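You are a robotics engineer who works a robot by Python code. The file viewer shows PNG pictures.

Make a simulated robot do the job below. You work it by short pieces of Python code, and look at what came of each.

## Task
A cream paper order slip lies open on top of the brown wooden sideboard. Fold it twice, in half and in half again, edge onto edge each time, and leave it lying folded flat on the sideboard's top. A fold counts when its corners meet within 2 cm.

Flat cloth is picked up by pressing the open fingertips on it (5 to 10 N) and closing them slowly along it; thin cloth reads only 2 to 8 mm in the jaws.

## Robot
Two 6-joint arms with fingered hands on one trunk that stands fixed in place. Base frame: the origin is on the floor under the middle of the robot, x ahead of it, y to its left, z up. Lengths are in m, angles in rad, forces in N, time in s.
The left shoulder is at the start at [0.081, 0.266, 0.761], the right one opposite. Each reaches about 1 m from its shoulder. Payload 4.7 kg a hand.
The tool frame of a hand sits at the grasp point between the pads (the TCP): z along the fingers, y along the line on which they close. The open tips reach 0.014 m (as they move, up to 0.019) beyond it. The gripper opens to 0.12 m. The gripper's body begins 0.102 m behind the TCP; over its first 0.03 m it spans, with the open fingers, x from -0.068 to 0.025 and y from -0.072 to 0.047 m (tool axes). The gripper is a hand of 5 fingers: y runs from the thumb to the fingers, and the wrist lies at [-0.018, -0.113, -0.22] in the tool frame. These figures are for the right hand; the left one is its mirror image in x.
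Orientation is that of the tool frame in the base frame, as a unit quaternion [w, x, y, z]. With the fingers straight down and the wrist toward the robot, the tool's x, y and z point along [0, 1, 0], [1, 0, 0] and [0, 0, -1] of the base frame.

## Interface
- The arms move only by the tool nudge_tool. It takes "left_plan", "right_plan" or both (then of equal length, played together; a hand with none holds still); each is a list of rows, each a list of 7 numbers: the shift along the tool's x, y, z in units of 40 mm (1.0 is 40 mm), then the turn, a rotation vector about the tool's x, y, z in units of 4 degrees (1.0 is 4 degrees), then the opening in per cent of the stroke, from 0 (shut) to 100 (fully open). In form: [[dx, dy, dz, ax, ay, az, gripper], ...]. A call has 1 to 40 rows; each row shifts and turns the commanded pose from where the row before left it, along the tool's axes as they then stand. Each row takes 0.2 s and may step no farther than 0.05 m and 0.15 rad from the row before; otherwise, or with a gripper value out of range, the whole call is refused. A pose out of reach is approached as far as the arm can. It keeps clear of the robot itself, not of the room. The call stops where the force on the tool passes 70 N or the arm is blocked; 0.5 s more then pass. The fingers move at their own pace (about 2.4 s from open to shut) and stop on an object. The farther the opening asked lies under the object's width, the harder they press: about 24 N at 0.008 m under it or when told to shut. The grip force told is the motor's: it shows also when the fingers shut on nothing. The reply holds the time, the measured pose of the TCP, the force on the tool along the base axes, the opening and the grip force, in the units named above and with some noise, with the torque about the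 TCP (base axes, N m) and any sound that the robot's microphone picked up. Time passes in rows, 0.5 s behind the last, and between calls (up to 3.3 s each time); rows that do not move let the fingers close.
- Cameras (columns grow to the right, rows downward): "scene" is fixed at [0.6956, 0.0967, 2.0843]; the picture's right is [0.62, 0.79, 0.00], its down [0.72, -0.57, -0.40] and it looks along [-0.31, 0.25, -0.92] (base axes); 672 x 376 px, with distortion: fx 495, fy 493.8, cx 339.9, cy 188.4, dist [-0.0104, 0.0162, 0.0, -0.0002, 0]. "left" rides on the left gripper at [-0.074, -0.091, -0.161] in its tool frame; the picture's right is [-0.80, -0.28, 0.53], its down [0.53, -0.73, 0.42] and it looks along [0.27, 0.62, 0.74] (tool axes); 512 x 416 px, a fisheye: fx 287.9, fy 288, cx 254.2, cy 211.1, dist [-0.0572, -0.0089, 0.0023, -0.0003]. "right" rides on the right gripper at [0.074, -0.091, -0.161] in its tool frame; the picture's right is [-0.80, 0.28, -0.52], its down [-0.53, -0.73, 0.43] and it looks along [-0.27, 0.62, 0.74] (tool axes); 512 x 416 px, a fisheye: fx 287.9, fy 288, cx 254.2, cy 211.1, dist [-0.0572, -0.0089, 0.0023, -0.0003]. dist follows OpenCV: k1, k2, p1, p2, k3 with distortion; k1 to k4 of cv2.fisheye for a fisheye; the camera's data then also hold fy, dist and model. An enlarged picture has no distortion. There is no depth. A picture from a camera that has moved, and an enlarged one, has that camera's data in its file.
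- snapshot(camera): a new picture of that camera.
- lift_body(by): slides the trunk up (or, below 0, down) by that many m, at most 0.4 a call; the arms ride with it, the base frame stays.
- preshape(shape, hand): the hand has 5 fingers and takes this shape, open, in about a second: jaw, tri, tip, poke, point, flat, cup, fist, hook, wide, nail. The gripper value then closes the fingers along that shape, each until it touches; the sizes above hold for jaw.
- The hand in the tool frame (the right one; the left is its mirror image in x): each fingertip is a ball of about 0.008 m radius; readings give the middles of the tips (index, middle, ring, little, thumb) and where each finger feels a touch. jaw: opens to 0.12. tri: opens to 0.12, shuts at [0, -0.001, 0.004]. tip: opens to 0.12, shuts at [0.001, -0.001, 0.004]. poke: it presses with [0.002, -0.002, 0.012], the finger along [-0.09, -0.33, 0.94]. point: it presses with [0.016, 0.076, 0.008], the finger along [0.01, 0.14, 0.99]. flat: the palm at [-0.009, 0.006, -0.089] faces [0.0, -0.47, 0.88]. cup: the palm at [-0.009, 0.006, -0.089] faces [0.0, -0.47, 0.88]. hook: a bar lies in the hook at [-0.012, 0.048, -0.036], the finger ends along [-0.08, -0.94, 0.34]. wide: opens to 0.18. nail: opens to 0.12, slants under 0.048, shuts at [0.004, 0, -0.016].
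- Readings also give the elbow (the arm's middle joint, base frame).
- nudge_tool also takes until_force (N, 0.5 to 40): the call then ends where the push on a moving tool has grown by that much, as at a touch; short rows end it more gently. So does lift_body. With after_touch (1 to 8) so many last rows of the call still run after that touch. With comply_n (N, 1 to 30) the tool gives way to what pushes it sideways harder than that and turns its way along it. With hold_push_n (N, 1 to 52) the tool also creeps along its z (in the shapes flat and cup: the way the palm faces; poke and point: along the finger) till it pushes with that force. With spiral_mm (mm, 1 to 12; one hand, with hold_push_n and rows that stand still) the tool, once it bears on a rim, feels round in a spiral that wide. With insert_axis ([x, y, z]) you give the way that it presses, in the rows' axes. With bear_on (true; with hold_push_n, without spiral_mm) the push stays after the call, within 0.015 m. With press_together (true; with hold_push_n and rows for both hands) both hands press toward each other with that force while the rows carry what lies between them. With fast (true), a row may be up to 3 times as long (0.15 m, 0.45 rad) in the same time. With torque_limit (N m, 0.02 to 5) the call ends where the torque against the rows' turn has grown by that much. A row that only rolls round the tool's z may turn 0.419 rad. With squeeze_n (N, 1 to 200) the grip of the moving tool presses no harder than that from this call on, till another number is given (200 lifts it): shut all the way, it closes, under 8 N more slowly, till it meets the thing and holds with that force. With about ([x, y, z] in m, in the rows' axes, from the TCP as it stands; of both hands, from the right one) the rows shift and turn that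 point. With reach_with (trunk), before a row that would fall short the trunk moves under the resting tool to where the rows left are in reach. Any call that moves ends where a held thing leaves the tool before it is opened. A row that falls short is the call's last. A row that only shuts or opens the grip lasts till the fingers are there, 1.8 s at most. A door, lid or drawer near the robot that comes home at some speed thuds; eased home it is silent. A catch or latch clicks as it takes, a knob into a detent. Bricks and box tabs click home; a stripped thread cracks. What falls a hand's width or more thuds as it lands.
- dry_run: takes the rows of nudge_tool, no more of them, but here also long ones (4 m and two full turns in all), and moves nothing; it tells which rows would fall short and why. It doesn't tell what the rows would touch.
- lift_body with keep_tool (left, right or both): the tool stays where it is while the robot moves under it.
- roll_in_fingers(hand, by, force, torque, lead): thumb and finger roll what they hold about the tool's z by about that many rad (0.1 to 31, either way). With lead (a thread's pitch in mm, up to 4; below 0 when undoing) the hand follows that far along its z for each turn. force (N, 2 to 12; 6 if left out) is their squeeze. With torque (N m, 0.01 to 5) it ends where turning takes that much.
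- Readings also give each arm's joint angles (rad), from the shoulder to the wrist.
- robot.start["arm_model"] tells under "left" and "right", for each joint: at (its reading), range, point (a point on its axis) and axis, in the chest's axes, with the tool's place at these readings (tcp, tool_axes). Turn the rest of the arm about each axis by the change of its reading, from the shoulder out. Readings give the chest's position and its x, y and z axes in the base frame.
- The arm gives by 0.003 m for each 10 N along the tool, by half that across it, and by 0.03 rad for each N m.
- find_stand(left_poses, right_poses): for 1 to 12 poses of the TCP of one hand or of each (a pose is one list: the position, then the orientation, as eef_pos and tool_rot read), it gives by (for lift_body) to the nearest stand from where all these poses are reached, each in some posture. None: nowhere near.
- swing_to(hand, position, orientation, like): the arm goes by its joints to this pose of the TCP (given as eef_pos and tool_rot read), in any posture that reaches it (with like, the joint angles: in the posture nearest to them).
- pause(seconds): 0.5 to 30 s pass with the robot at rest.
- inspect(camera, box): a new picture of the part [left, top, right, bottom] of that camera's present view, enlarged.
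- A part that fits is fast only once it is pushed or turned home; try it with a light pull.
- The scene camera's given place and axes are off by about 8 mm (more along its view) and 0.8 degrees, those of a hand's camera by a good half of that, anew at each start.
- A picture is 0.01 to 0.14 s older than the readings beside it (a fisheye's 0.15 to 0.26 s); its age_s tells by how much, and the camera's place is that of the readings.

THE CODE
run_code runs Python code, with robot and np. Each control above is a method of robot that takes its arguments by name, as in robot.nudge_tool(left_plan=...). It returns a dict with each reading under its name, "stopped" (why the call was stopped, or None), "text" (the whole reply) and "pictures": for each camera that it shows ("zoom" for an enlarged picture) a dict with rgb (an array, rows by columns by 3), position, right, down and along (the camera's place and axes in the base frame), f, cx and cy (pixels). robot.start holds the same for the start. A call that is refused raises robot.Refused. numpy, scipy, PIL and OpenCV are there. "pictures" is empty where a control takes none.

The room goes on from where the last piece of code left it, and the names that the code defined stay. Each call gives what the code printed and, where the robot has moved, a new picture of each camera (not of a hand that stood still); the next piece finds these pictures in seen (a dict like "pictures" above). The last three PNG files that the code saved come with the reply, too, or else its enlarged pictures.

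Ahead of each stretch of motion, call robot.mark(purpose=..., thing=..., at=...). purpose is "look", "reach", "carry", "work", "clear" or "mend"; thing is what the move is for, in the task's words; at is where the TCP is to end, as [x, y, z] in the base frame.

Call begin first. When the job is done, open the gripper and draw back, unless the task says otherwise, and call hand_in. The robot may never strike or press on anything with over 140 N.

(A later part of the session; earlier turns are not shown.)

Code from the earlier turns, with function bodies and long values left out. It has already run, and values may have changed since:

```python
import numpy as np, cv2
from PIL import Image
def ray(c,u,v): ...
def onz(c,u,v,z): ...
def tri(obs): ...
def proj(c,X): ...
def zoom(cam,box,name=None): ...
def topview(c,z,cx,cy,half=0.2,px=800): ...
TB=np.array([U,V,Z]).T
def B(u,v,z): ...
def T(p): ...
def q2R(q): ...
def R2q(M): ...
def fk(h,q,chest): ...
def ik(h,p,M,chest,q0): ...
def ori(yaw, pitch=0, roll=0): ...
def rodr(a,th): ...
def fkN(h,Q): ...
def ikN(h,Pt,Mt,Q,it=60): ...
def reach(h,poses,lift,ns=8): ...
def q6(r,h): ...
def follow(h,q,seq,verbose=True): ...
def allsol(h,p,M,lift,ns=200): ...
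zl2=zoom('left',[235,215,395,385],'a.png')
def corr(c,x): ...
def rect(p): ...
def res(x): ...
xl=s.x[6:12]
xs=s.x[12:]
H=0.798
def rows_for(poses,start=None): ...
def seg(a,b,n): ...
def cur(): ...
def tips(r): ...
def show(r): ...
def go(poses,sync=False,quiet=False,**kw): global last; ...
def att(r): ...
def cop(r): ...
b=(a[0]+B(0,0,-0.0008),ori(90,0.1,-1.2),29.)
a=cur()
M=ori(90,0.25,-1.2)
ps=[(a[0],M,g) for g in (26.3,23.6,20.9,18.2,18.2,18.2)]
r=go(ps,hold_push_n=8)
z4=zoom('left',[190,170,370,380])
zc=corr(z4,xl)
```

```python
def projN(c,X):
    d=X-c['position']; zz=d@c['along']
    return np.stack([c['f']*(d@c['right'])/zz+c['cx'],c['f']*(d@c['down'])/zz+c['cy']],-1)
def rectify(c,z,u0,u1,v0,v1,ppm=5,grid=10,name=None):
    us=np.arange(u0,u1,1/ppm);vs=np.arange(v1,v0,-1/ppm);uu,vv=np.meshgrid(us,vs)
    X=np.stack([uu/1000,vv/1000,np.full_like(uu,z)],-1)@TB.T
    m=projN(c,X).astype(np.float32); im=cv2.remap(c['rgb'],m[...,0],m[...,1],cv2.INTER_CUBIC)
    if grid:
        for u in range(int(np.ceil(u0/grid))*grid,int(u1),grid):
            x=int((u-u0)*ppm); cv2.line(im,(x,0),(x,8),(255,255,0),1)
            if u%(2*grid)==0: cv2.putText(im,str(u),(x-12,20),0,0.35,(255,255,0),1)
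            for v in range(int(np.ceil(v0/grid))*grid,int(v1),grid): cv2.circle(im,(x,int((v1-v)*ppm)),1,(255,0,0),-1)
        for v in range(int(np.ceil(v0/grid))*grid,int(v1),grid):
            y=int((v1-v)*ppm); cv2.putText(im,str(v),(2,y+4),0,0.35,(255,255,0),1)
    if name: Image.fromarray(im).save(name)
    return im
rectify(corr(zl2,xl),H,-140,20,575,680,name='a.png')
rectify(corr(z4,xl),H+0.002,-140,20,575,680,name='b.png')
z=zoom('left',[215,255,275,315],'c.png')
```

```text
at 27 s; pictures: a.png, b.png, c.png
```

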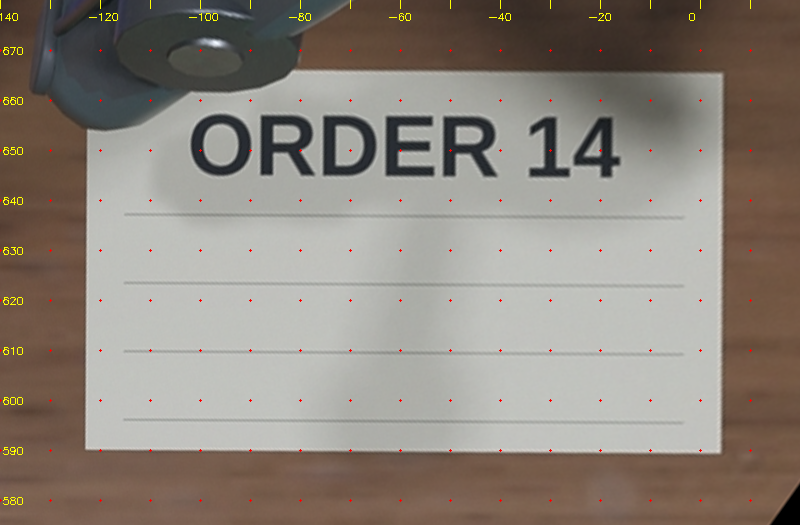

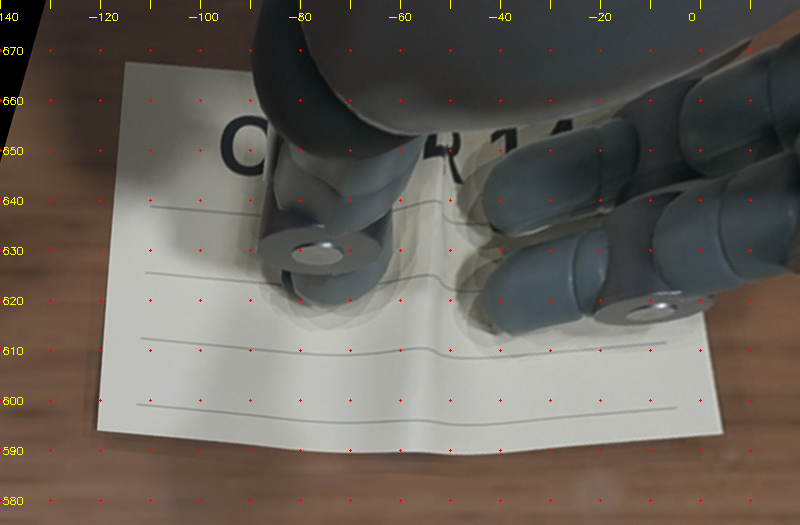

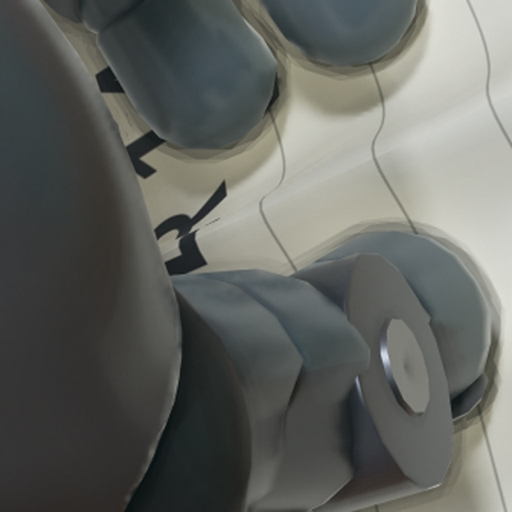

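```python
a=cur(); M=ori(90,0.0,-0.2); p=a[0]+B(0,0,-0.0005)
ps=[(p,M,g) for g in (18.2,18.2,15.5,12.8,10.1,10.1,10.1)]
r=go(ps,hold_push_n=7); print(att(r),cop(r))
z5=zoom('left',[190,170,370,380],'a.png')
rectify(corr(z5,xl),H+0.002,-140,20,575,680,name='b.png')
z=zoom('scene',[350,175,420,245],'c.png')
```

```text
stopped None | tcp [-0.0579  0.6261  0.8132] F [1.1314 0.4243 8.8   ] tq [-0.0212 -0.1344 -0.02  ] gap 0.0123 grip 4.4
 tips(u,v,z-H) mm [[-46.9, 618.5, 12.0], [-46.3, 639.1, 12.0], [-46.9, 659.0, 14.0], [-45.2, 677.4, 29.0], [-65.1, 624.9, 14.0]]
 left_mean force: [0.94, -1.14, 6.37]
 left_fingertips: [[-0.0076, 0.011, 0.0033], [0.013, 0.0116, 0.0032], [0.0329, 0.011, 0.001], [0.0512, 0.0127, -0.0141], [-0.0012, -0.0072, 0.0012]]
 left_touch: [[-0.0116, 0.0113, 0.0131], -, -, -, -]
 left_joint angles: [-0.246, 0.852, 0.0, 1.808, 1.304, -1.012, -0.836]
 left joints allow a turn about the tool's z of: [1.396, -2.443]
[90.08  0.34 -0.39] [ 0.0179 -0.003 ]
at 29 s; pictures: scene, left, a.png, b.png, c.png
```

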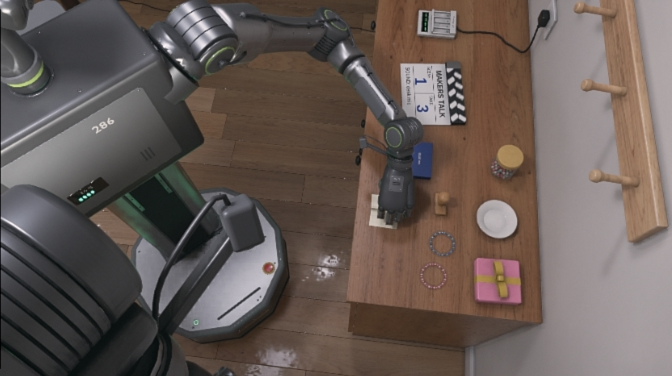

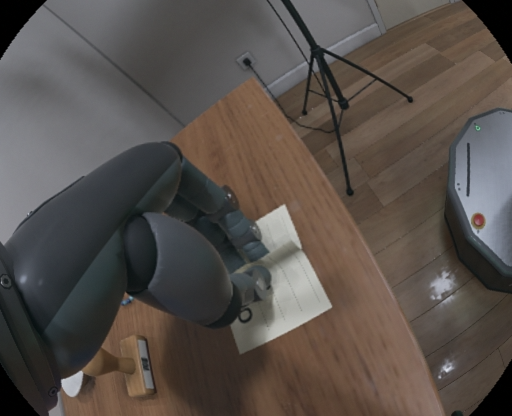

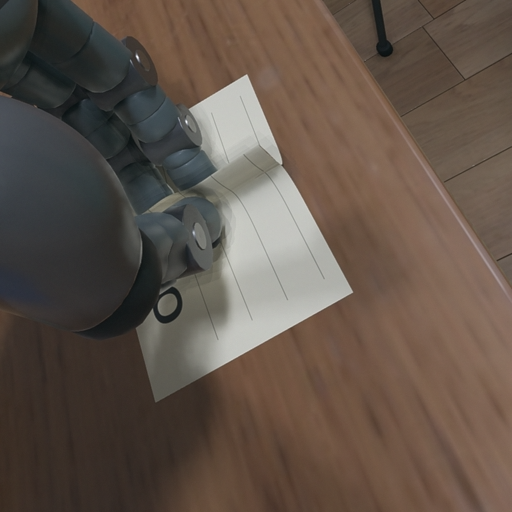

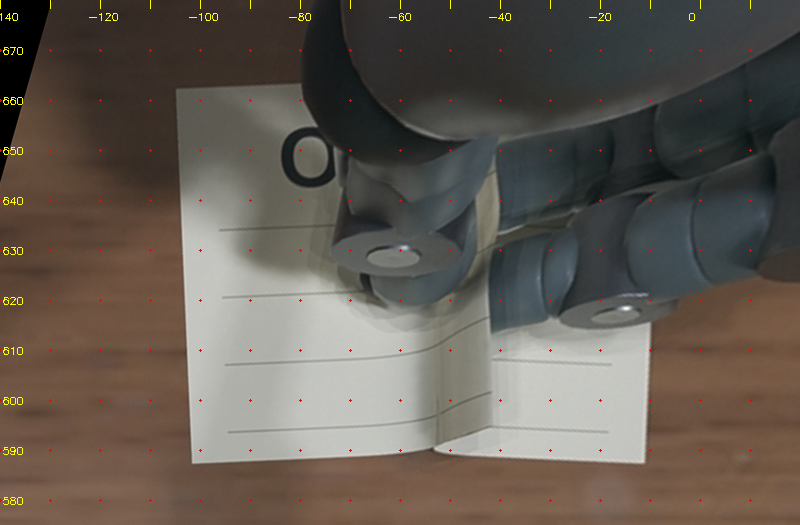

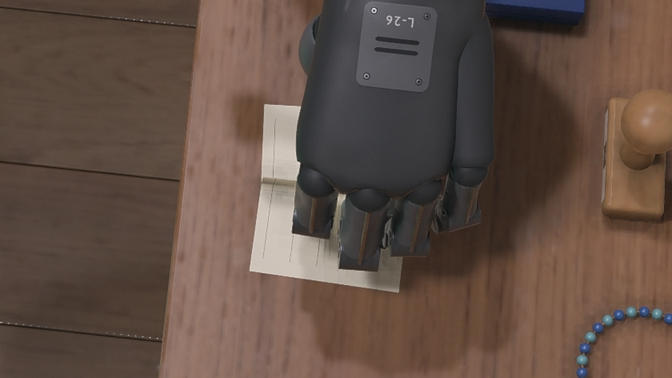

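```python
a=cur(); M=ori(90,0.0,-0.2); p=a[0]+B(0,0,0.0005)
r=go([(p,M,g) for g in (7,3.5,0,0,0)]); print(att(r))
z6=zoom('left',[200,190,350,360],'a.png')
a=cur(); b=(a[0]+B(0,0,0.05),ori(90,0,0),0.)
r=go(seg(a,b,8))
z7=zoom('left',[200,190,350,360],'b.png')
z=zoom('scene',[350,170,430,250],'c.png')
```

```text
stopped None | tcp [-0.0584  0.6259  0.8135] F [-0.2828 -0.1414  7.4   ] tq [-0.0495 -0.1061  0.01  ] gap 0.0069 grip 23.6
 tips(u,v,z-H) mm [[-47.5, 618.3, 12.0], [-49.6, 639.0, 12.7], [-50.6, 658.4, 14.4], [-48.0, 675.7, 28.9], [-63.8, 624.7, 15.2]]
 left_mean force: [-0.68, -0.12, 7.54]
 left_fingertips: [[-0.0076, 0.0109, 0.0036], [0.0131, 0.0088, 0.0027], [0.0325, 0.0077, 0.0009], [0.0497, 0.0103, -0.0138], [-0.0012, -0.0054, 0.0003]]
 left_touch: [[-0.0116, 0.0093, 0.0133], -, -, -, -]
 left_joint angles: [-0.246, 0.852, 0.0, 1.808, 1.304, -1.014, -0.834]
 left joints allow a turn about the tool's z of: [1.396, -2.443]
[90.18  0.19 -0.45]
stopped None | tcp [-0.0581  0.6269  0.8601] F [ 0.3536 -0.3536  0.3   ] tq [-0.0354  0.0071  0.    ] gap 0.0028 grip 23.7
 tips(u,v,z-H) mm [[-47.6, 620.2, 57.8], [-51.6, 640.3, 60.1], [-52.8, 659.8, 61.2], [-51.1, 676.0, 75.6], [-61.1, 626.9, 60.5]]
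 left_fingertips: [[-0.0067, 0.0105, 0.0043], [0.0134, 0.0065, 0.002], [0.0329, 0.0053, 0.0009], [0.0491, 0.0069, -0.0135], [0.0, -0.003, 0.0016]]
 left_joint angles: [-0.265, 0.958, 0.0, 1.92, 1.325, -0.998, -0.71]
 left joints allow a turn about the tool's z of: [1.396, -2.269]
at 32 s; pictures: scene, left, a.png, b.png, c.png
```

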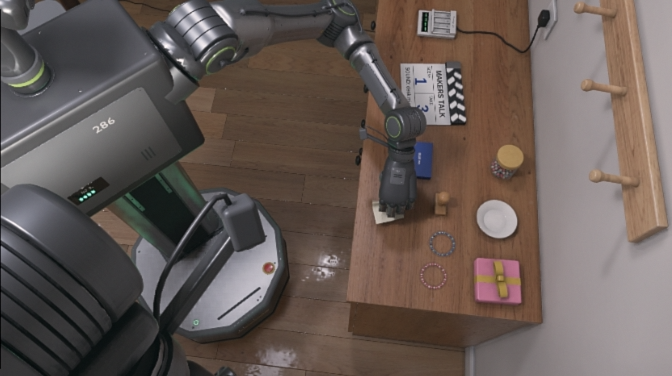

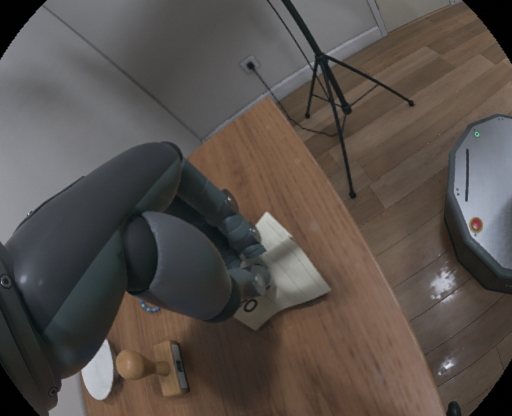

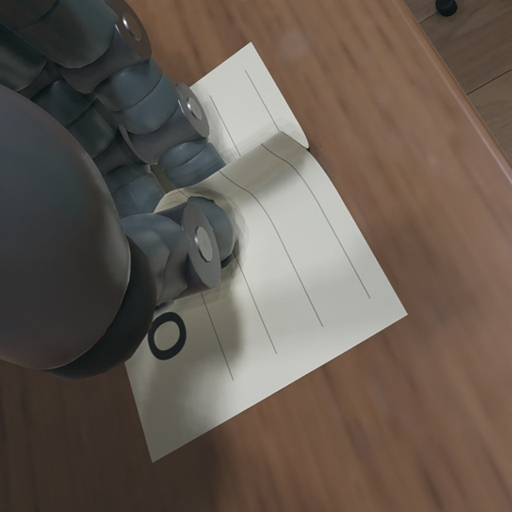

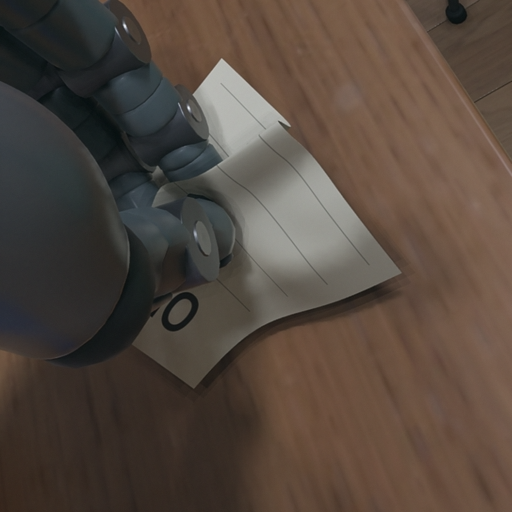

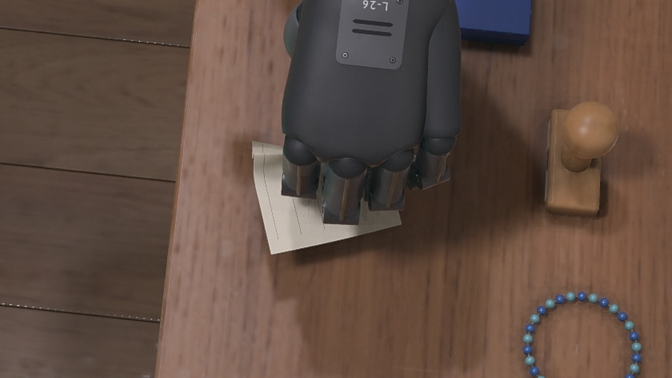

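```python
zs7=z
def tr(*obs):
    X,e=tri(obs); return np.round((T(X)-[0,0,H])*1000,1).tolist(),round(e[0]*1000,1)
cl=corr(z7,xl);cs=corr(zs7,xs)
print('near right',tr((cl,222,59),(cs,271,254)))
print('near left?',tr((cl,402,273),(cs,253,141)))
print('apex near?',tr((cl,279,122),(cs,253,141)),tr((cl,279,122),(cs,253,157)),tr((cl,291,126),(cs,253,157)))
for h in (0.01,0.02,0.03,0.04,0.05): print(h,[np.round(T(onz(cl,u,v,H+h))*1000)[:2].tolist() for u,v in [(402,273),(195,389),(260,325)]],np.round(T(onz(cs,401,223,H+h))*1000)[:2])
z=zoom('left',[240,200,320,280],'a.png')
z=zoom('scene',[362,190,412,232],'b.png')
z=zoom('right',[0,280,60,360],'c.png')
```

```text
near right ([-3.3, 606.0, 39.2], np.float64(0.3))
near left? ([-81.5, 590.2, 10.9], np.float64(0.2))
apex near? ([-56.5, 588.7, 73.4], np.float64(0.1)) ([-50.7, 590.4, 64.3], np.float64(0.7)) ([-51.7, 589.7, 61.1], np.float64(0.1))
0.01 [[-81.0, 591.0], [-83.0, 665.0], [-75.0, 637.0]] [-41. 680.]
0.02 [[-84.0, 589.0], [-87.0, 659.0], [-79.0, 633.0]] [-37. 679.]
0.03 [[-88.0, 587.0], [-90.0, 654.0], [-82.0, 629.0]] [-34. 678.]
0.04 [[-91.0, 585.0], [-93.0, 649.0], [-86.0, 625.0]] [-30. 677.]
0.05 [[-94.0, 583.0], [-96.0, 643.0], [-89.0, 621.0]] [-26. 676.]
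at 32 s; pictures: a.png, b.png, c.png
```

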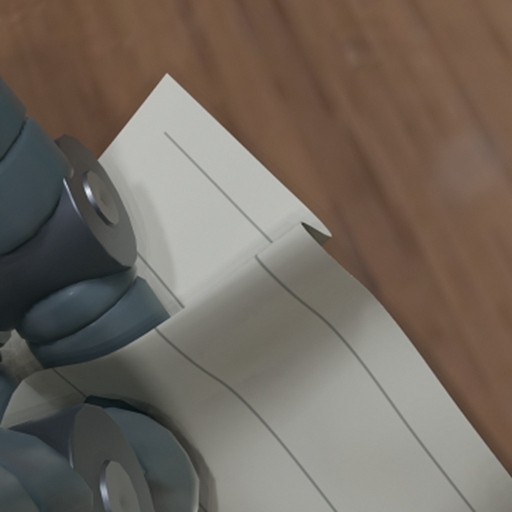

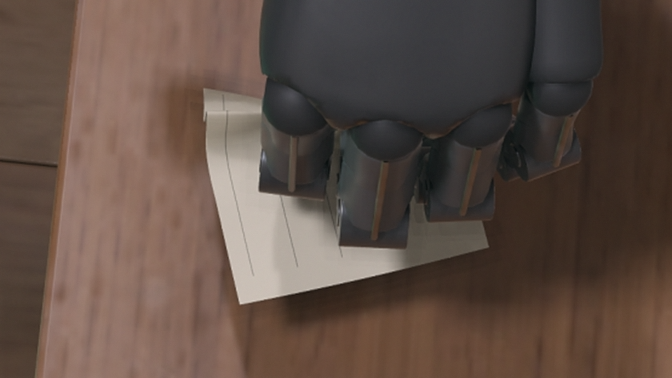

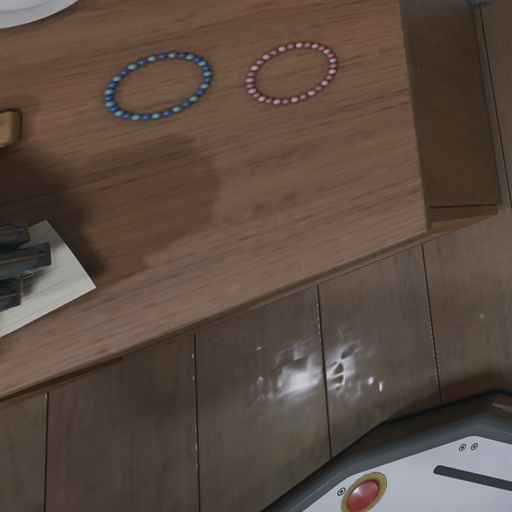

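```python
a=cur(); b=(a[0]+B(0,0,0.004),ori(90,20,0),0.)
r=go(seg(a,b,7),squeeze_n=4)
z8=zoom('left',[200,190,350,360],'a.png')
zs8=zoom('scene',[355,185,425,245],'b.png')
zr8=zoom('right',[0,280,60,360],'c.png')
```

```text
stopped None | tcp [-0.0582  0.6264  0.8633] F [ 0.3536  0.2121 -0.5   ] tq [-0.0141 -0.     -0.01  ] gap 0.0009 grip 4.4
 tips(u,v,z-H) mm [[-46.7, 619.1, 64.1], [-50.2, 639.4, 64.8], [-54.4, 659.2, 65.8], [-57.3, 676.5, 80.6], [-63.6, 625.3, 60.4]]
 left_fingertips: [[-0.0073, 0.0104, 0.005], [0.013, 0.0073, 0.0032], [0.0328, 0.0037, 0.0008], [0.0501, 0.006, -0.0141], [-0.0011, -0.0068, 0.0028]]
 left_joint angles: [-0.375, 0.974, 0.0, 1.777, 1.909, -0.738, -1.276]
 left joints allow a turn about the tool's z of: [1.92, -0.524]
at 34 s; pictures: scene, left, a.png, b.png, c.png
```

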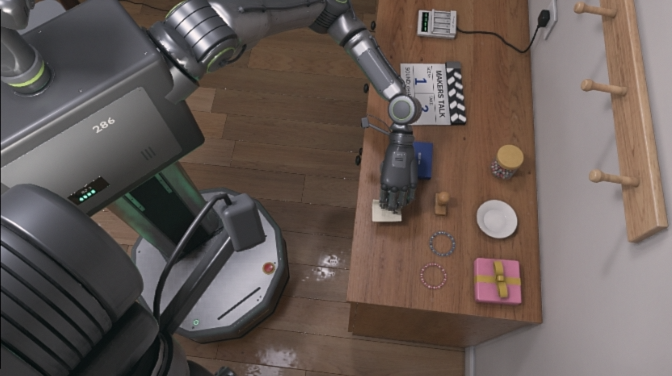

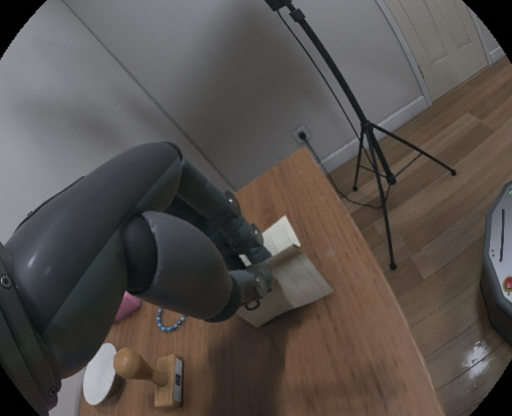

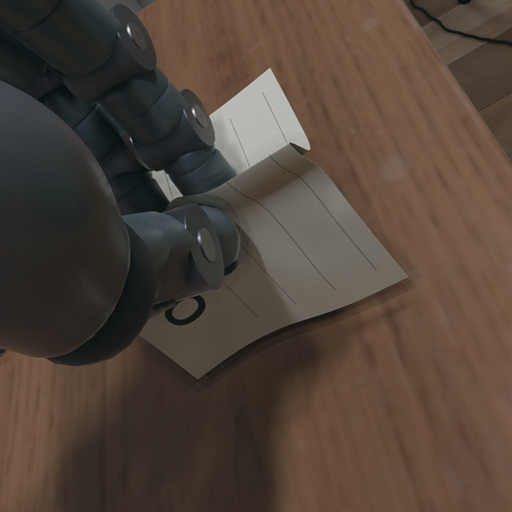

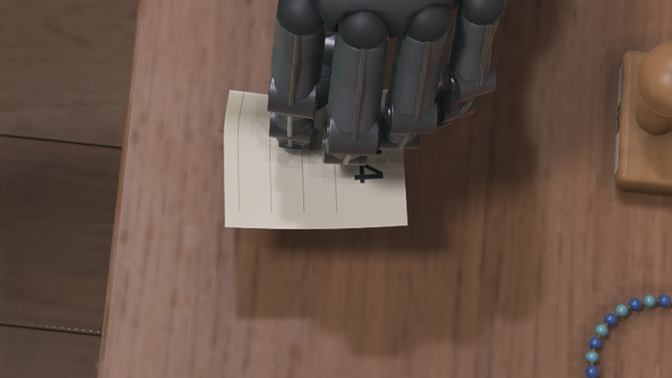

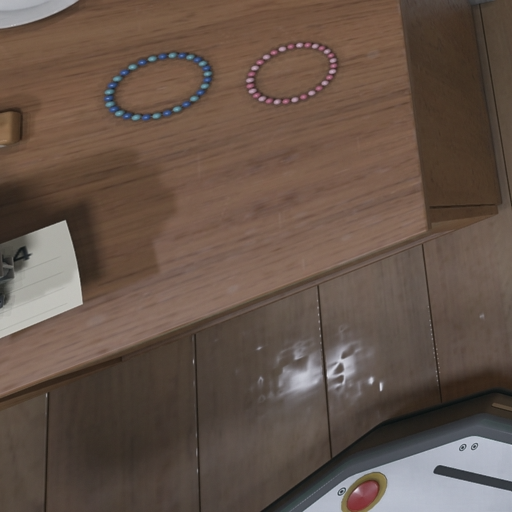

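```python
cl=corr(z8,xl);cs=corr(zs8,xs)
print('near right',tr((cl,269,68),(cs,225,227)),tr((cl,269,68),(zr8,82,305)))
print('far right',tr((cs,408,226),(zr8,66,220)))
print('apex near',tr((cl,290,143),(cs,229,90)))
print('kink',tr((cl,310,149),(cs,225,120)))
for h in (0.0,0.005,0.01,0.02,0.03): print(h,[np.round(T(onz(cl,u,v,H+h))*1000)[:2].tolist() for u,v in [(408,277),(197,379),(290,323)]])
z=zoom('left',[265,225,325,285],'a.png')
z=zoom('left',[225,260,345,340],'b.png')
```

```text
near right ([-4.0, 594.9, 55.9], np.float64(0.6)) ([-2.8, 592.6, 54.9], np.float64(3.1))
far right ([-33.4, 675.2, -1.1], np.float64(0.2))
apex near ([-59.2, 590.5, 71.3], np.float64(0.5))
kink ([-50.5, 590.2, 58.7], np.float64(0.3))
0.0 [[-55.0, 592.0], [-53.0, 671.0], [-50.0, 633.0]]
0.005 [[-59.0, 591.0], [-57.0, 667.0], [-54.0, 631.0]]
0.01 [[-63.0, 590.0], [-60.0, 664.0], [-58.0, 629.0]]
0.02 [[-70.0, 588.0], [-68.0, 658.0], [-66.0, 625.0]]
0.03 [[-78.0, 586.0], [-76.0, 652.0], [-74.0, 620.0]]
at 34 s; pictures: a.png, b.png
```

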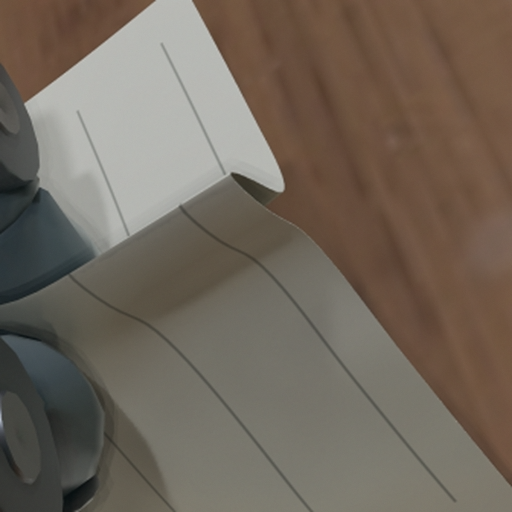

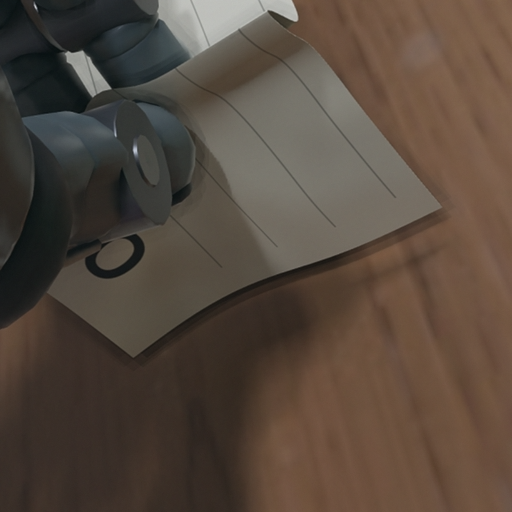

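```python
a=cur()
ps=seg(a,(B(-0.060,0.6262,H+0.056),ori(90,45),0.),6)
for ph in np.linspace(22,66,9)[1:]:
    ps.append((B(-0.039-0.057*np.sin(np.radians(ph)),0.6262,H+0.057*np.cos(np.radians(ph))+0.001),ori(90,45),0.))
print(robot.dry_run(left_plan=rows_for(ps))['text'])
r=go(ps,until_force=4)
z9=zoom('left',[200,190,350,360],'a.png')
zs9=zoom('scene',[355,175,425,235],'b.png')
```

```text
every row is in reach
left fingertips at the last pose, as now bent (base frame): [[0.38, 0.496, 0.822], [0.391, 0.513, 0.821], [0.403, 0.529, 0.82], [0.408, 0.548, 0.832], [0.375, 0.509, 0.812]]
stopped None | tcp [-0.0919  0.6255  0.8177] F [-0.2828 -0.2828  0.8   ] tq [0.0141 0.0141 0.01  ] gap 0.0009 grip 4.5
 tips(u,v,z-H) mm [[-81.0, 618.2, 23.6], [-84.5, 638.5, 22.6], [-88.8, 658.3, 21.8], [-97.8, 675.6, 33.9], [-94.7, 624.4, 12.9]]
 left_fingertips: [[-0.0073, 0.0104, 0.005], [0.013, 0.0073, 0.0032], [0.0328, 0.0037, 0.0008], [0.0501, 0.006, -0.0141], [-0.0011, -0.0068, 0.0028]]
 left_joint angles: [-0.337, 0.798, 0.0, 1.285, 2.581, -1.115, -2.077]
 left joints allow a turn about the tool's z of: [1.571, -1.047]
at 37 s; pictures: scene, left, a.png, b.png
```

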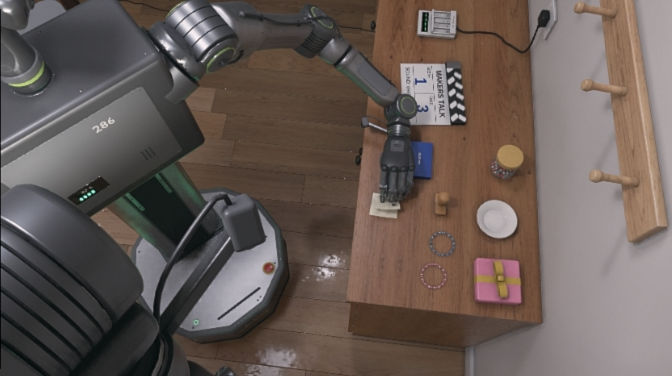

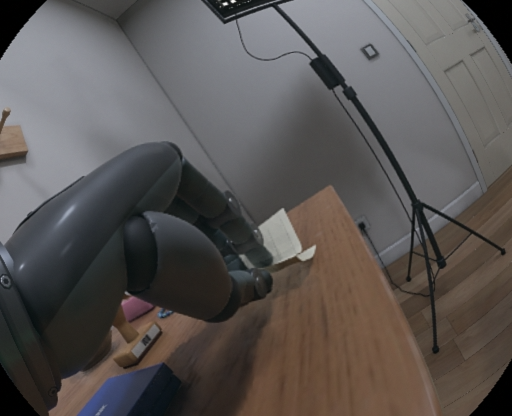

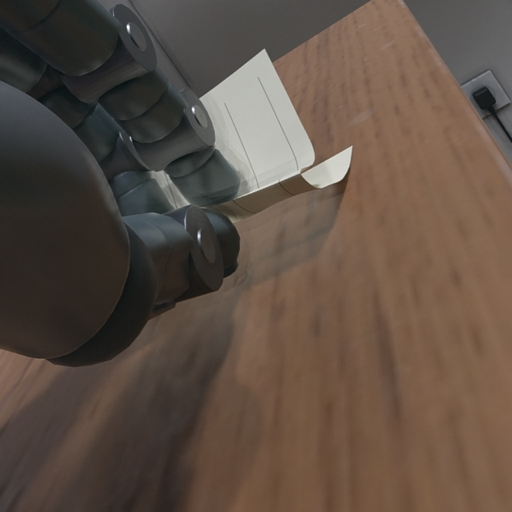

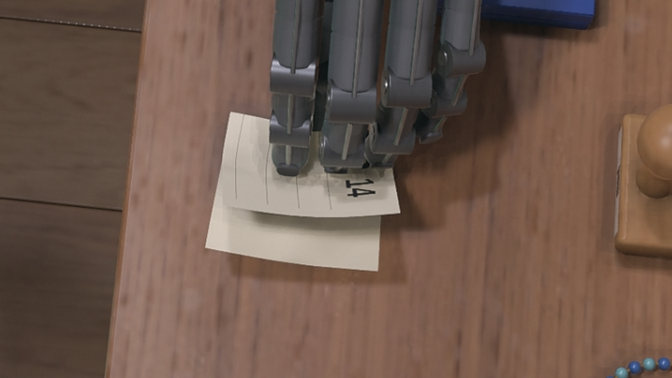

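```python
def ftip(g): return np.array([0.0,0.0006*g+0.009,0.005])
def by_finger(u,v,h,M,g): return (B(u,v,H+h)-M@ftip(g),M,g)
ps=[]
for pit,g,h in [(41,0,0.0237),(36,3,0.0245),(31,6,0.025),(26,9,0.025),(20,12,0.025),(14,15,0.024),(8,18,0.023),(4,21,0.022)]:
    ps.append(by_finger(-0.082,0.6262,h,ori(90,pit),float(g)))
r=go(ps)
z10=zoom('left',[200,190,350,360],'a.png')
zs10=zoom('scene',[355,175,425,235],'b.png')
```

```text
stopped None | tcp [-0.1068  0.6249  0.8198] F [ 0.1414  0.4243 -0.8   ] tq [0.0283 0.0141 0.    ] gap 0.0273 grip 0.0
 tips(u,v,z-H) mm [[-87.0, 617.7, 19.1], [-85.0, 637.8, 19.1], [-85.2, 658.1, 23.0], [-83.7, 674.8, 37.5], [-131.9, 624.9, 15.7]]
 left_fingertips: [[-0.0072, 0.0196, 0.0041], [0.0129, 0.0216, 0.0042], [0.0332, 0.0217, 0.0003], [0.0499, 0.0243, -0.0141], [0.0001, -0.0254, 0.0043]]
 left_joint angles: [-0.365, 0.962, 0.0, 1.78, 1.534, -0.86, -1.009]
 left joints allow a turn about the tool's z of: [1.571, -2.443]
at 39 s; pictures: scene, left, a.png, b.png
```

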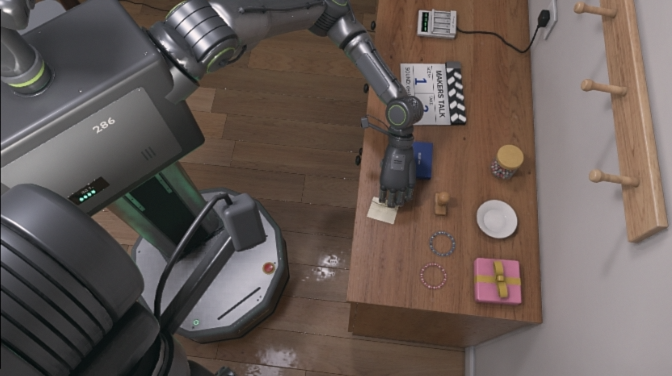

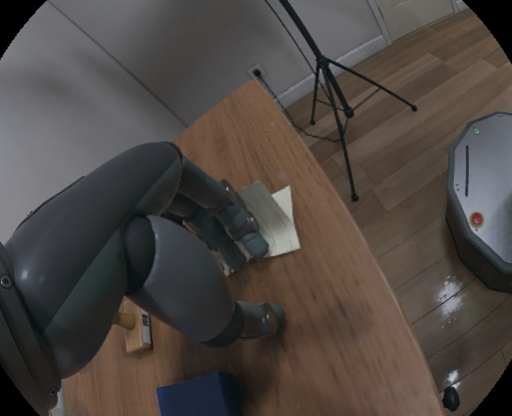

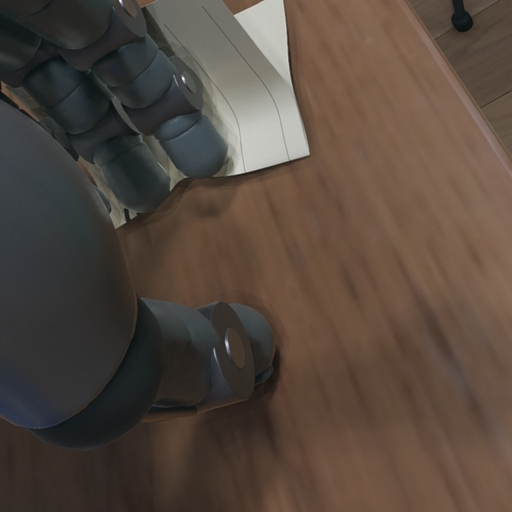

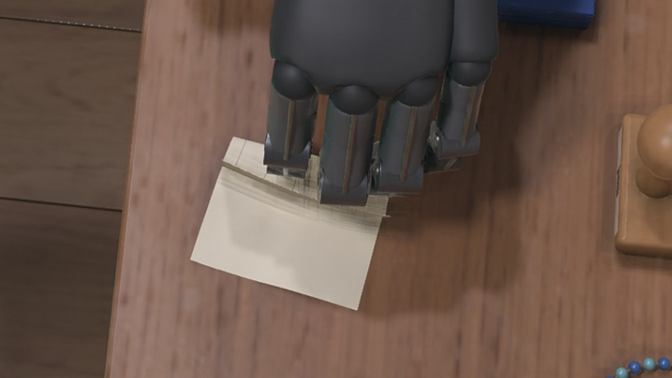

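```python
z11=zoom('left',[205,170,315,280],'a.png')
zs11=zoom('scene',[360,190,410,230],'b.png')
zr11=zoom('right',[0,290,50,350],'c.png')
```

```text
at 39 s; pictures: a.png, b.png, c.png
```

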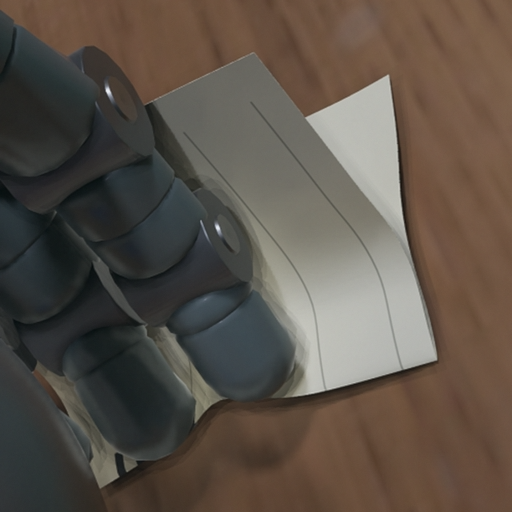

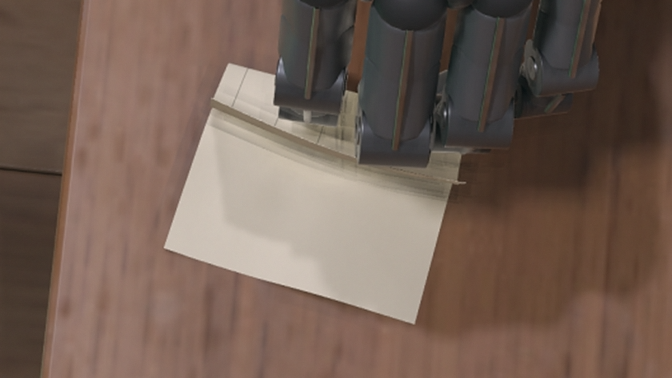

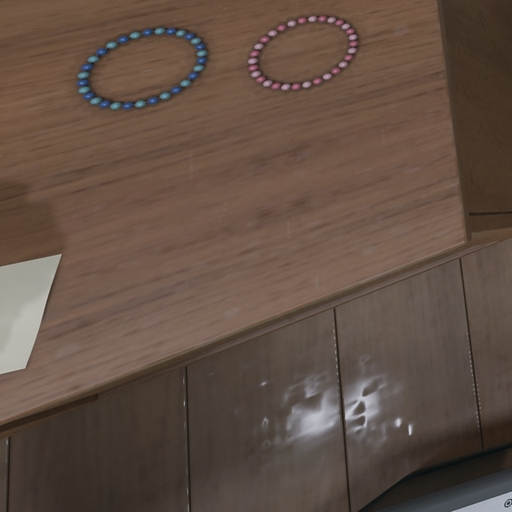

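```python
cl=corr(z11,xl);cs=corr(zs11,xs)
print('apex near',tr((cl,437,361),(cs,229,63)))
print('upper near',tr((cl,254,53),(cs,211,101)))
print('lower near',tr((cl,389,74),(cs,164,247)))
print('lower far',T(onz(cs,415,323,H+0.001)))
for h in (0.0,0.004,0.008): print(h,[np.round(T(onz(cl,u,v,H+h))*1000)[:2].tolist() for u,v in [(437,361),(325,391),(220,400),(190,430),(101,487),(375,252),(305,280)]])
for h in (0.04,0.05): print(T(onz(cs,466,183,H+h)))
```

```text
apex near ([-95.4, 593.2, 1.0], np.float64(0.3))
upper near ([-63.4, 587.9, 49.7], np.float64(0.3))
lower near ([-35.5, 579.3, 1.2], np.float64(0.0))
lower far [-0.0208  0.6537  0.799 ]
0.0 [[-95.0, 594.0], [-89.0, 614.0], [-79.0, 633.0], [-81.0, 641.0], [-82.0, 661.0], [-69.0, 596.0], [-66.0, 610.0]]
0.004 [[-97.0, 593.0], [-91.0, 612.0], [-82.0, 631.0], [-84.0, 639.0], [-85.0, 659.0], [-72.0, 595.0], [-69.0, 609.0]]
0.008 [[-100.0, 592.0], [-94.0, 611.0], [-85.0, 629.0], [-87.0, 636.0], [-87.0, 656.0], [-75.0, 594.0], [-72.0, 607.0]]
[-0.0506  0.6621  0.838 ]
[-0.0468  0.6613  0.848 ]
at 39 s; pictures: none, as the robot has not moved
```

```python
def by_tip(tip,u,v,h,M,g): return (B(u,v,H+h)-M@np.array(tip),M,g)
mid=np.array([0.013,0.0216,0.0042])
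ap0=np.array([-0.0954,0.5932]); dc=np.array([np.sin(np.radians(11.2)),np.cos(np.radians(11.2))]); dn=np.array([dc[1],-dc[0]])
c=ap0+0.039*dc+0.006*dn; print(c)
robot.mark(purpose='work',thing='order slip',at=by_tip(mid,c[0],c[1],0.011,ori(101,-8,-4),21.)[0].tolist())
a=cur(); b1=by_tip(mid,c[0],c[1],0.019,ori(101,-8,-4),21.); b2=by_tip(mid,c[0],c[1],0.006,ori(101,-8,-4),21.)
r=go(seg(a,b1,4)+seg(b1,b2,6),until_force=6)
z12=zoom('left',[205,170,315,280],'a.png')
zs12=zoom('scene',[360,185,410,230],'b.png')
```

```text
[-0.0819  0.6303]
stopped stopped in row 10 (left hand): the force on the tool changed by as much as was asked; the commanded pose now lies on the row's line, as far along as the tool got | tcp [-0.1051  0.6222  0.8163] F [-1.2728 -0.9899  4.5   ] tq [-0.0071 -0.0919  0.03  ] gap 0.024 grip 0.0
 tips(u,v,z-H) mm [[-87.4, 610.4, 12.1], [-83.4, 631.2, 10.6], [-78.2, 650.8, 12.8], [-70.6, 667.3, 25.5], [-128.5, 626.3, 17.9]]
 left_fingertips: [[-0.008, 0.0203, 0.004], [0.0132, 0.0206, 0.004], [0.0332, 0.0217, 0.0003], [0.0499, 0.0243, -0.0141], [0.0, -0.0234, 0.0036]]
 left_touch: [-, [0.0182, 0.017, 0.0142], -, -, -]
 left_joint angles: [-0.222, 0.913, 0.0, 1.773, 1.347, -1.22, -0.956]
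 left joints allow a turn about the tool's z of: [1.047, -2.443]
 stopped in row 10 (left hand): the force on the tool changed by as much as was asked; the commanded pose now lies on the row's line, as far along as the tool got
at 42 s; pictures: scene, left, a.png, b.png
```

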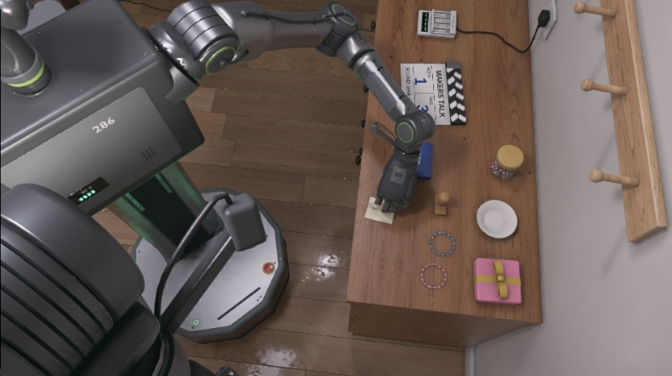

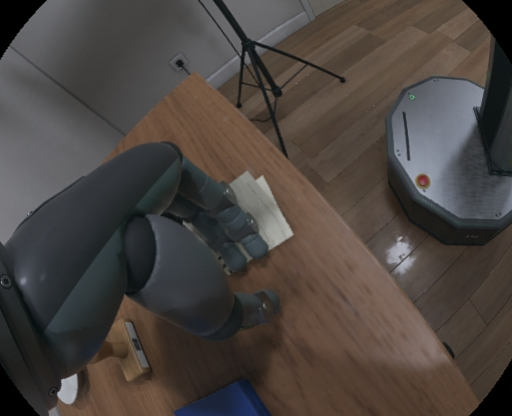

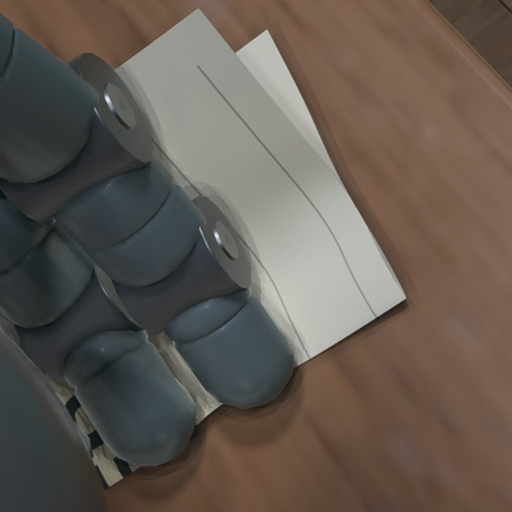

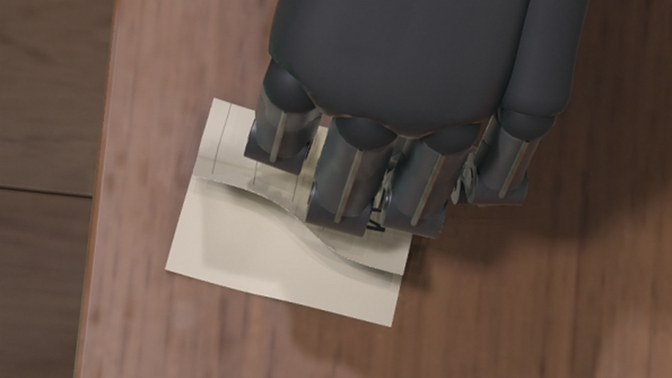

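```python
mid=np.array([0.013,0.0206,0.004])
c=np.array([-0.0834,0.6312]); ps=[]
for s in np.linspace(0,1,11)[1:]:
    cc=c+dn*0.007*s
    ps.append(by_tip(mid,cc[0],cc[1],0.0095+0.0005*s,ori(101,-8-28*s,-4+3*s),21.))
print(robot.dry_run(left_plan=rows_for(ps))['text'])
r=go(ps,hold_push_n=6)
z12=zoom('left',[195,160,325,290],'a.png')
zs12=zoom('scene',[360,185,410,230],'b.png')
zr11=zoom('right',[0,290,50,350],'c.png')
```

```text
every row is in reach
left fingertips at the last pose, as now bent (base frame): [[0.373, 0.489, 0.806], [0.389, 0.501, 0.807], [0.408, 0.509, 0.809], [0.428, 0.51, 0.819], [0.359, 0.522, 0.833]]
stopped None | tcp [-0.0921  0.6194  0.8248] F [-0.9899 -1.8385 14.9   ] tq [ 0.0212 -0.4172 -0.06  ] gap 0.024 grip 0.1
 tips(u,v,z-H) mm [[-79.6, 608.8, 11.8], [-76.2, 630.1, 11.3], [-68.8, 648.7, 13.6], [-55.4, 663.3, 23.6], [-112.8, 623.4, 37.5]]
 left_fingertips: [[-0.008, 0.0203, 0.004], [0.0136, 0.02, 0.0046], [0.0332, 0.0217, 0.0003], [0.0499, 0.0243, -0.0141], [0.0, -0.0234, 0.0036]]
 left_touch: [-, [0.0145, 0.0403, 0.0], -, -, -]
 left_joint angles: [-0.038, 0.658, 0.0, 1.911, 0.703, -1.789, -0.766]
 left joints allow a turn about the tool's z of: [0.349, -2.793]
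at 45 s; pictures: scene, left, a.png, b.png, c.png
```

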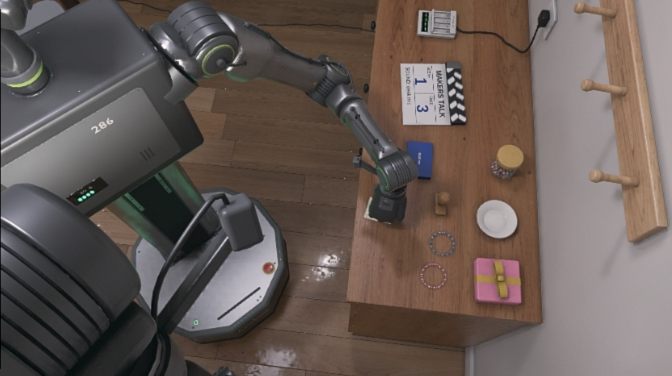

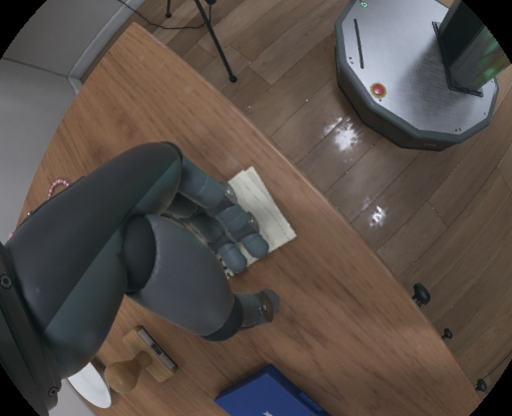

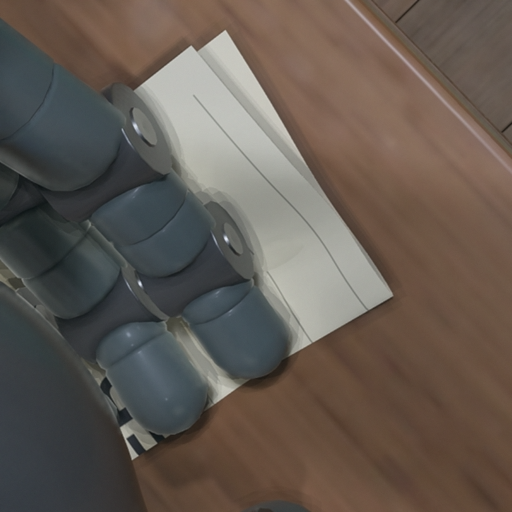

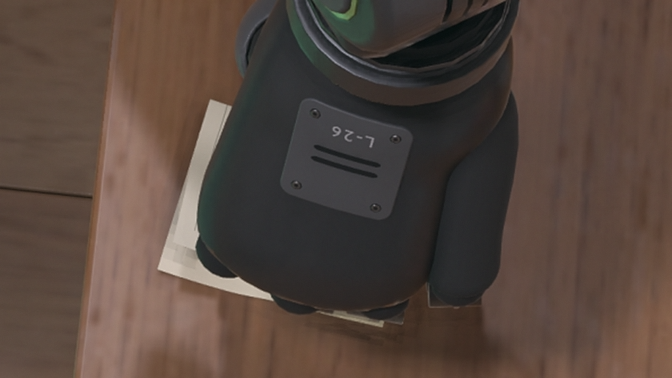

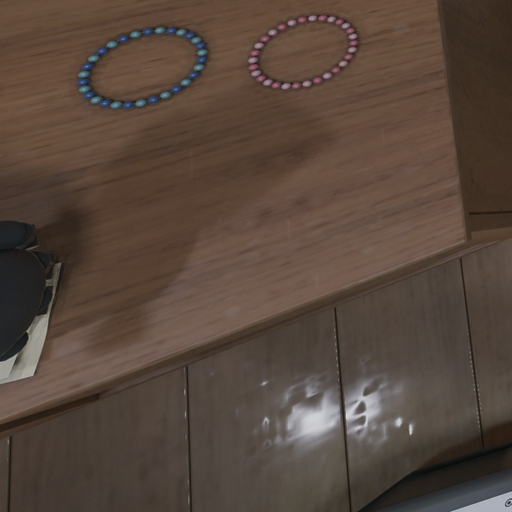

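```python
a=cur(); c=np.array([-0.0762,0.6301])
b1=by_tip(mid,c[0],c[1],0.022,ori(101,-34,-1),21.)
cc=c+dn*0.012
b2=by_tip(mid,cc[0],cc[1],0.05,ori(101,-5,-1),21.)
r=go(seg(a,b1,2)+seg(b1,b2,6))
z13=zoom('left',[205,200,345,340],'a.png')
zs13=zoom('scene',[360,185,410,230],'b.png')
zr13=zoom('right',[0,290,50,350],'c.png')
```

```text
stopped None | tcp [-0.0894  0.6196  0.8494] F [ 0.1414 -0.4243 -0.4   ] tq [-0.0212  0.0071 -0.01  ] gap 0.0247 grip 0.1
 tips(u,v,z-H) mm [[-71.5, 607.5, 45.7], [-67.3, 628.8, 44.9], [-61.9, 648.0, 48.6], [-54.9, 663.9, 62.5], [-112.6, 624.0, 49.9]]
 left_fingertips: [[-0.0084, 0.0203, 0.0041], [0.0134, 0.0204, 0.0045], [0.0332, 0.0217, 0.0003], [0.0499, 0.0243, -0.0141], [0.0, -0.0234, 0.0036]]
 left_joint angles: [-0.251, 0.97, 0.0, 1.873, 1.382, -1.143, -0.909]
 left joints allow a turn about the tool's z of: [1.047, -2.443]
at 47 s; pictures: scene, left, a.png, b.png, c.png
```

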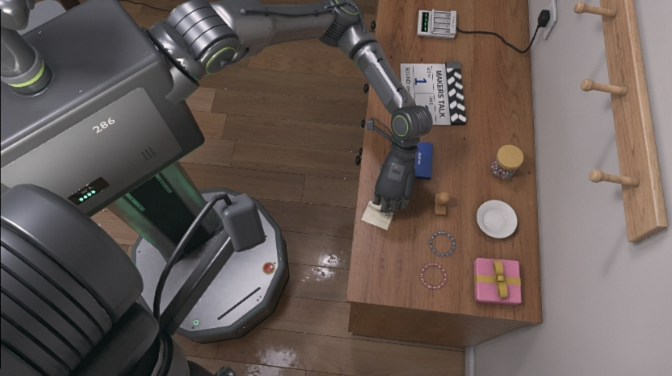

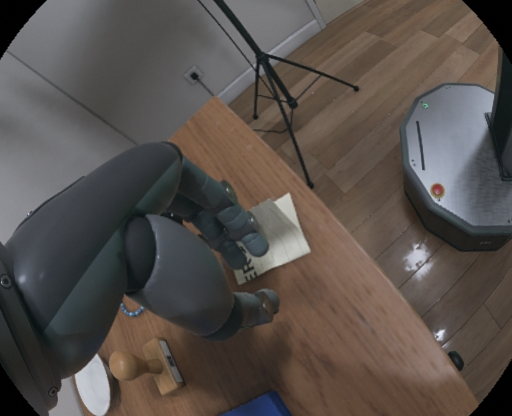

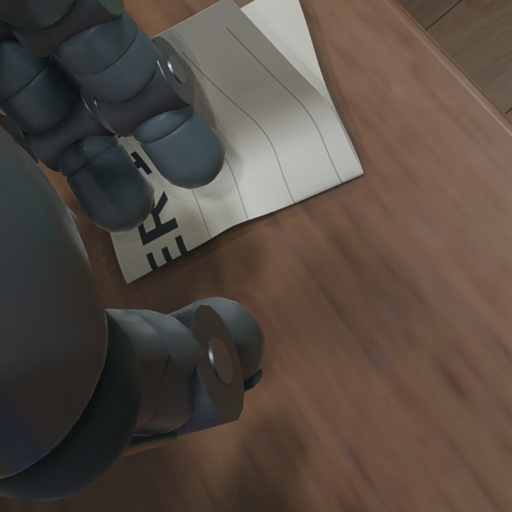

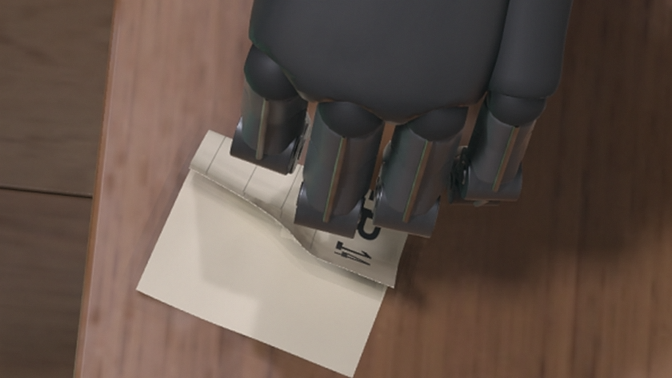

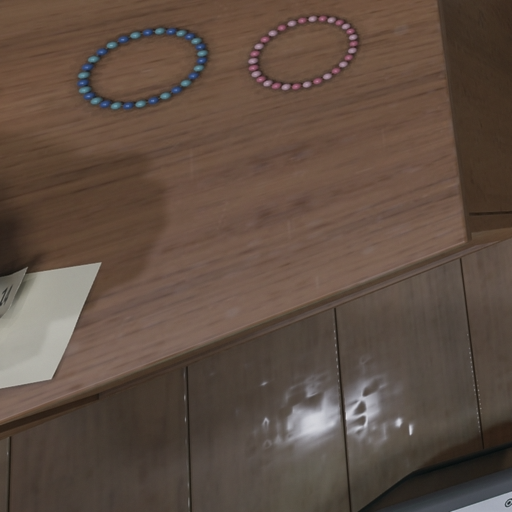

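```python
z13=zoom('left',[222,185,322,285],'a.png')
zs13=zoom('scene',[356,195,406,235],'b.png')
```

```text
at 47 s; pictures: a.png, b.png
```

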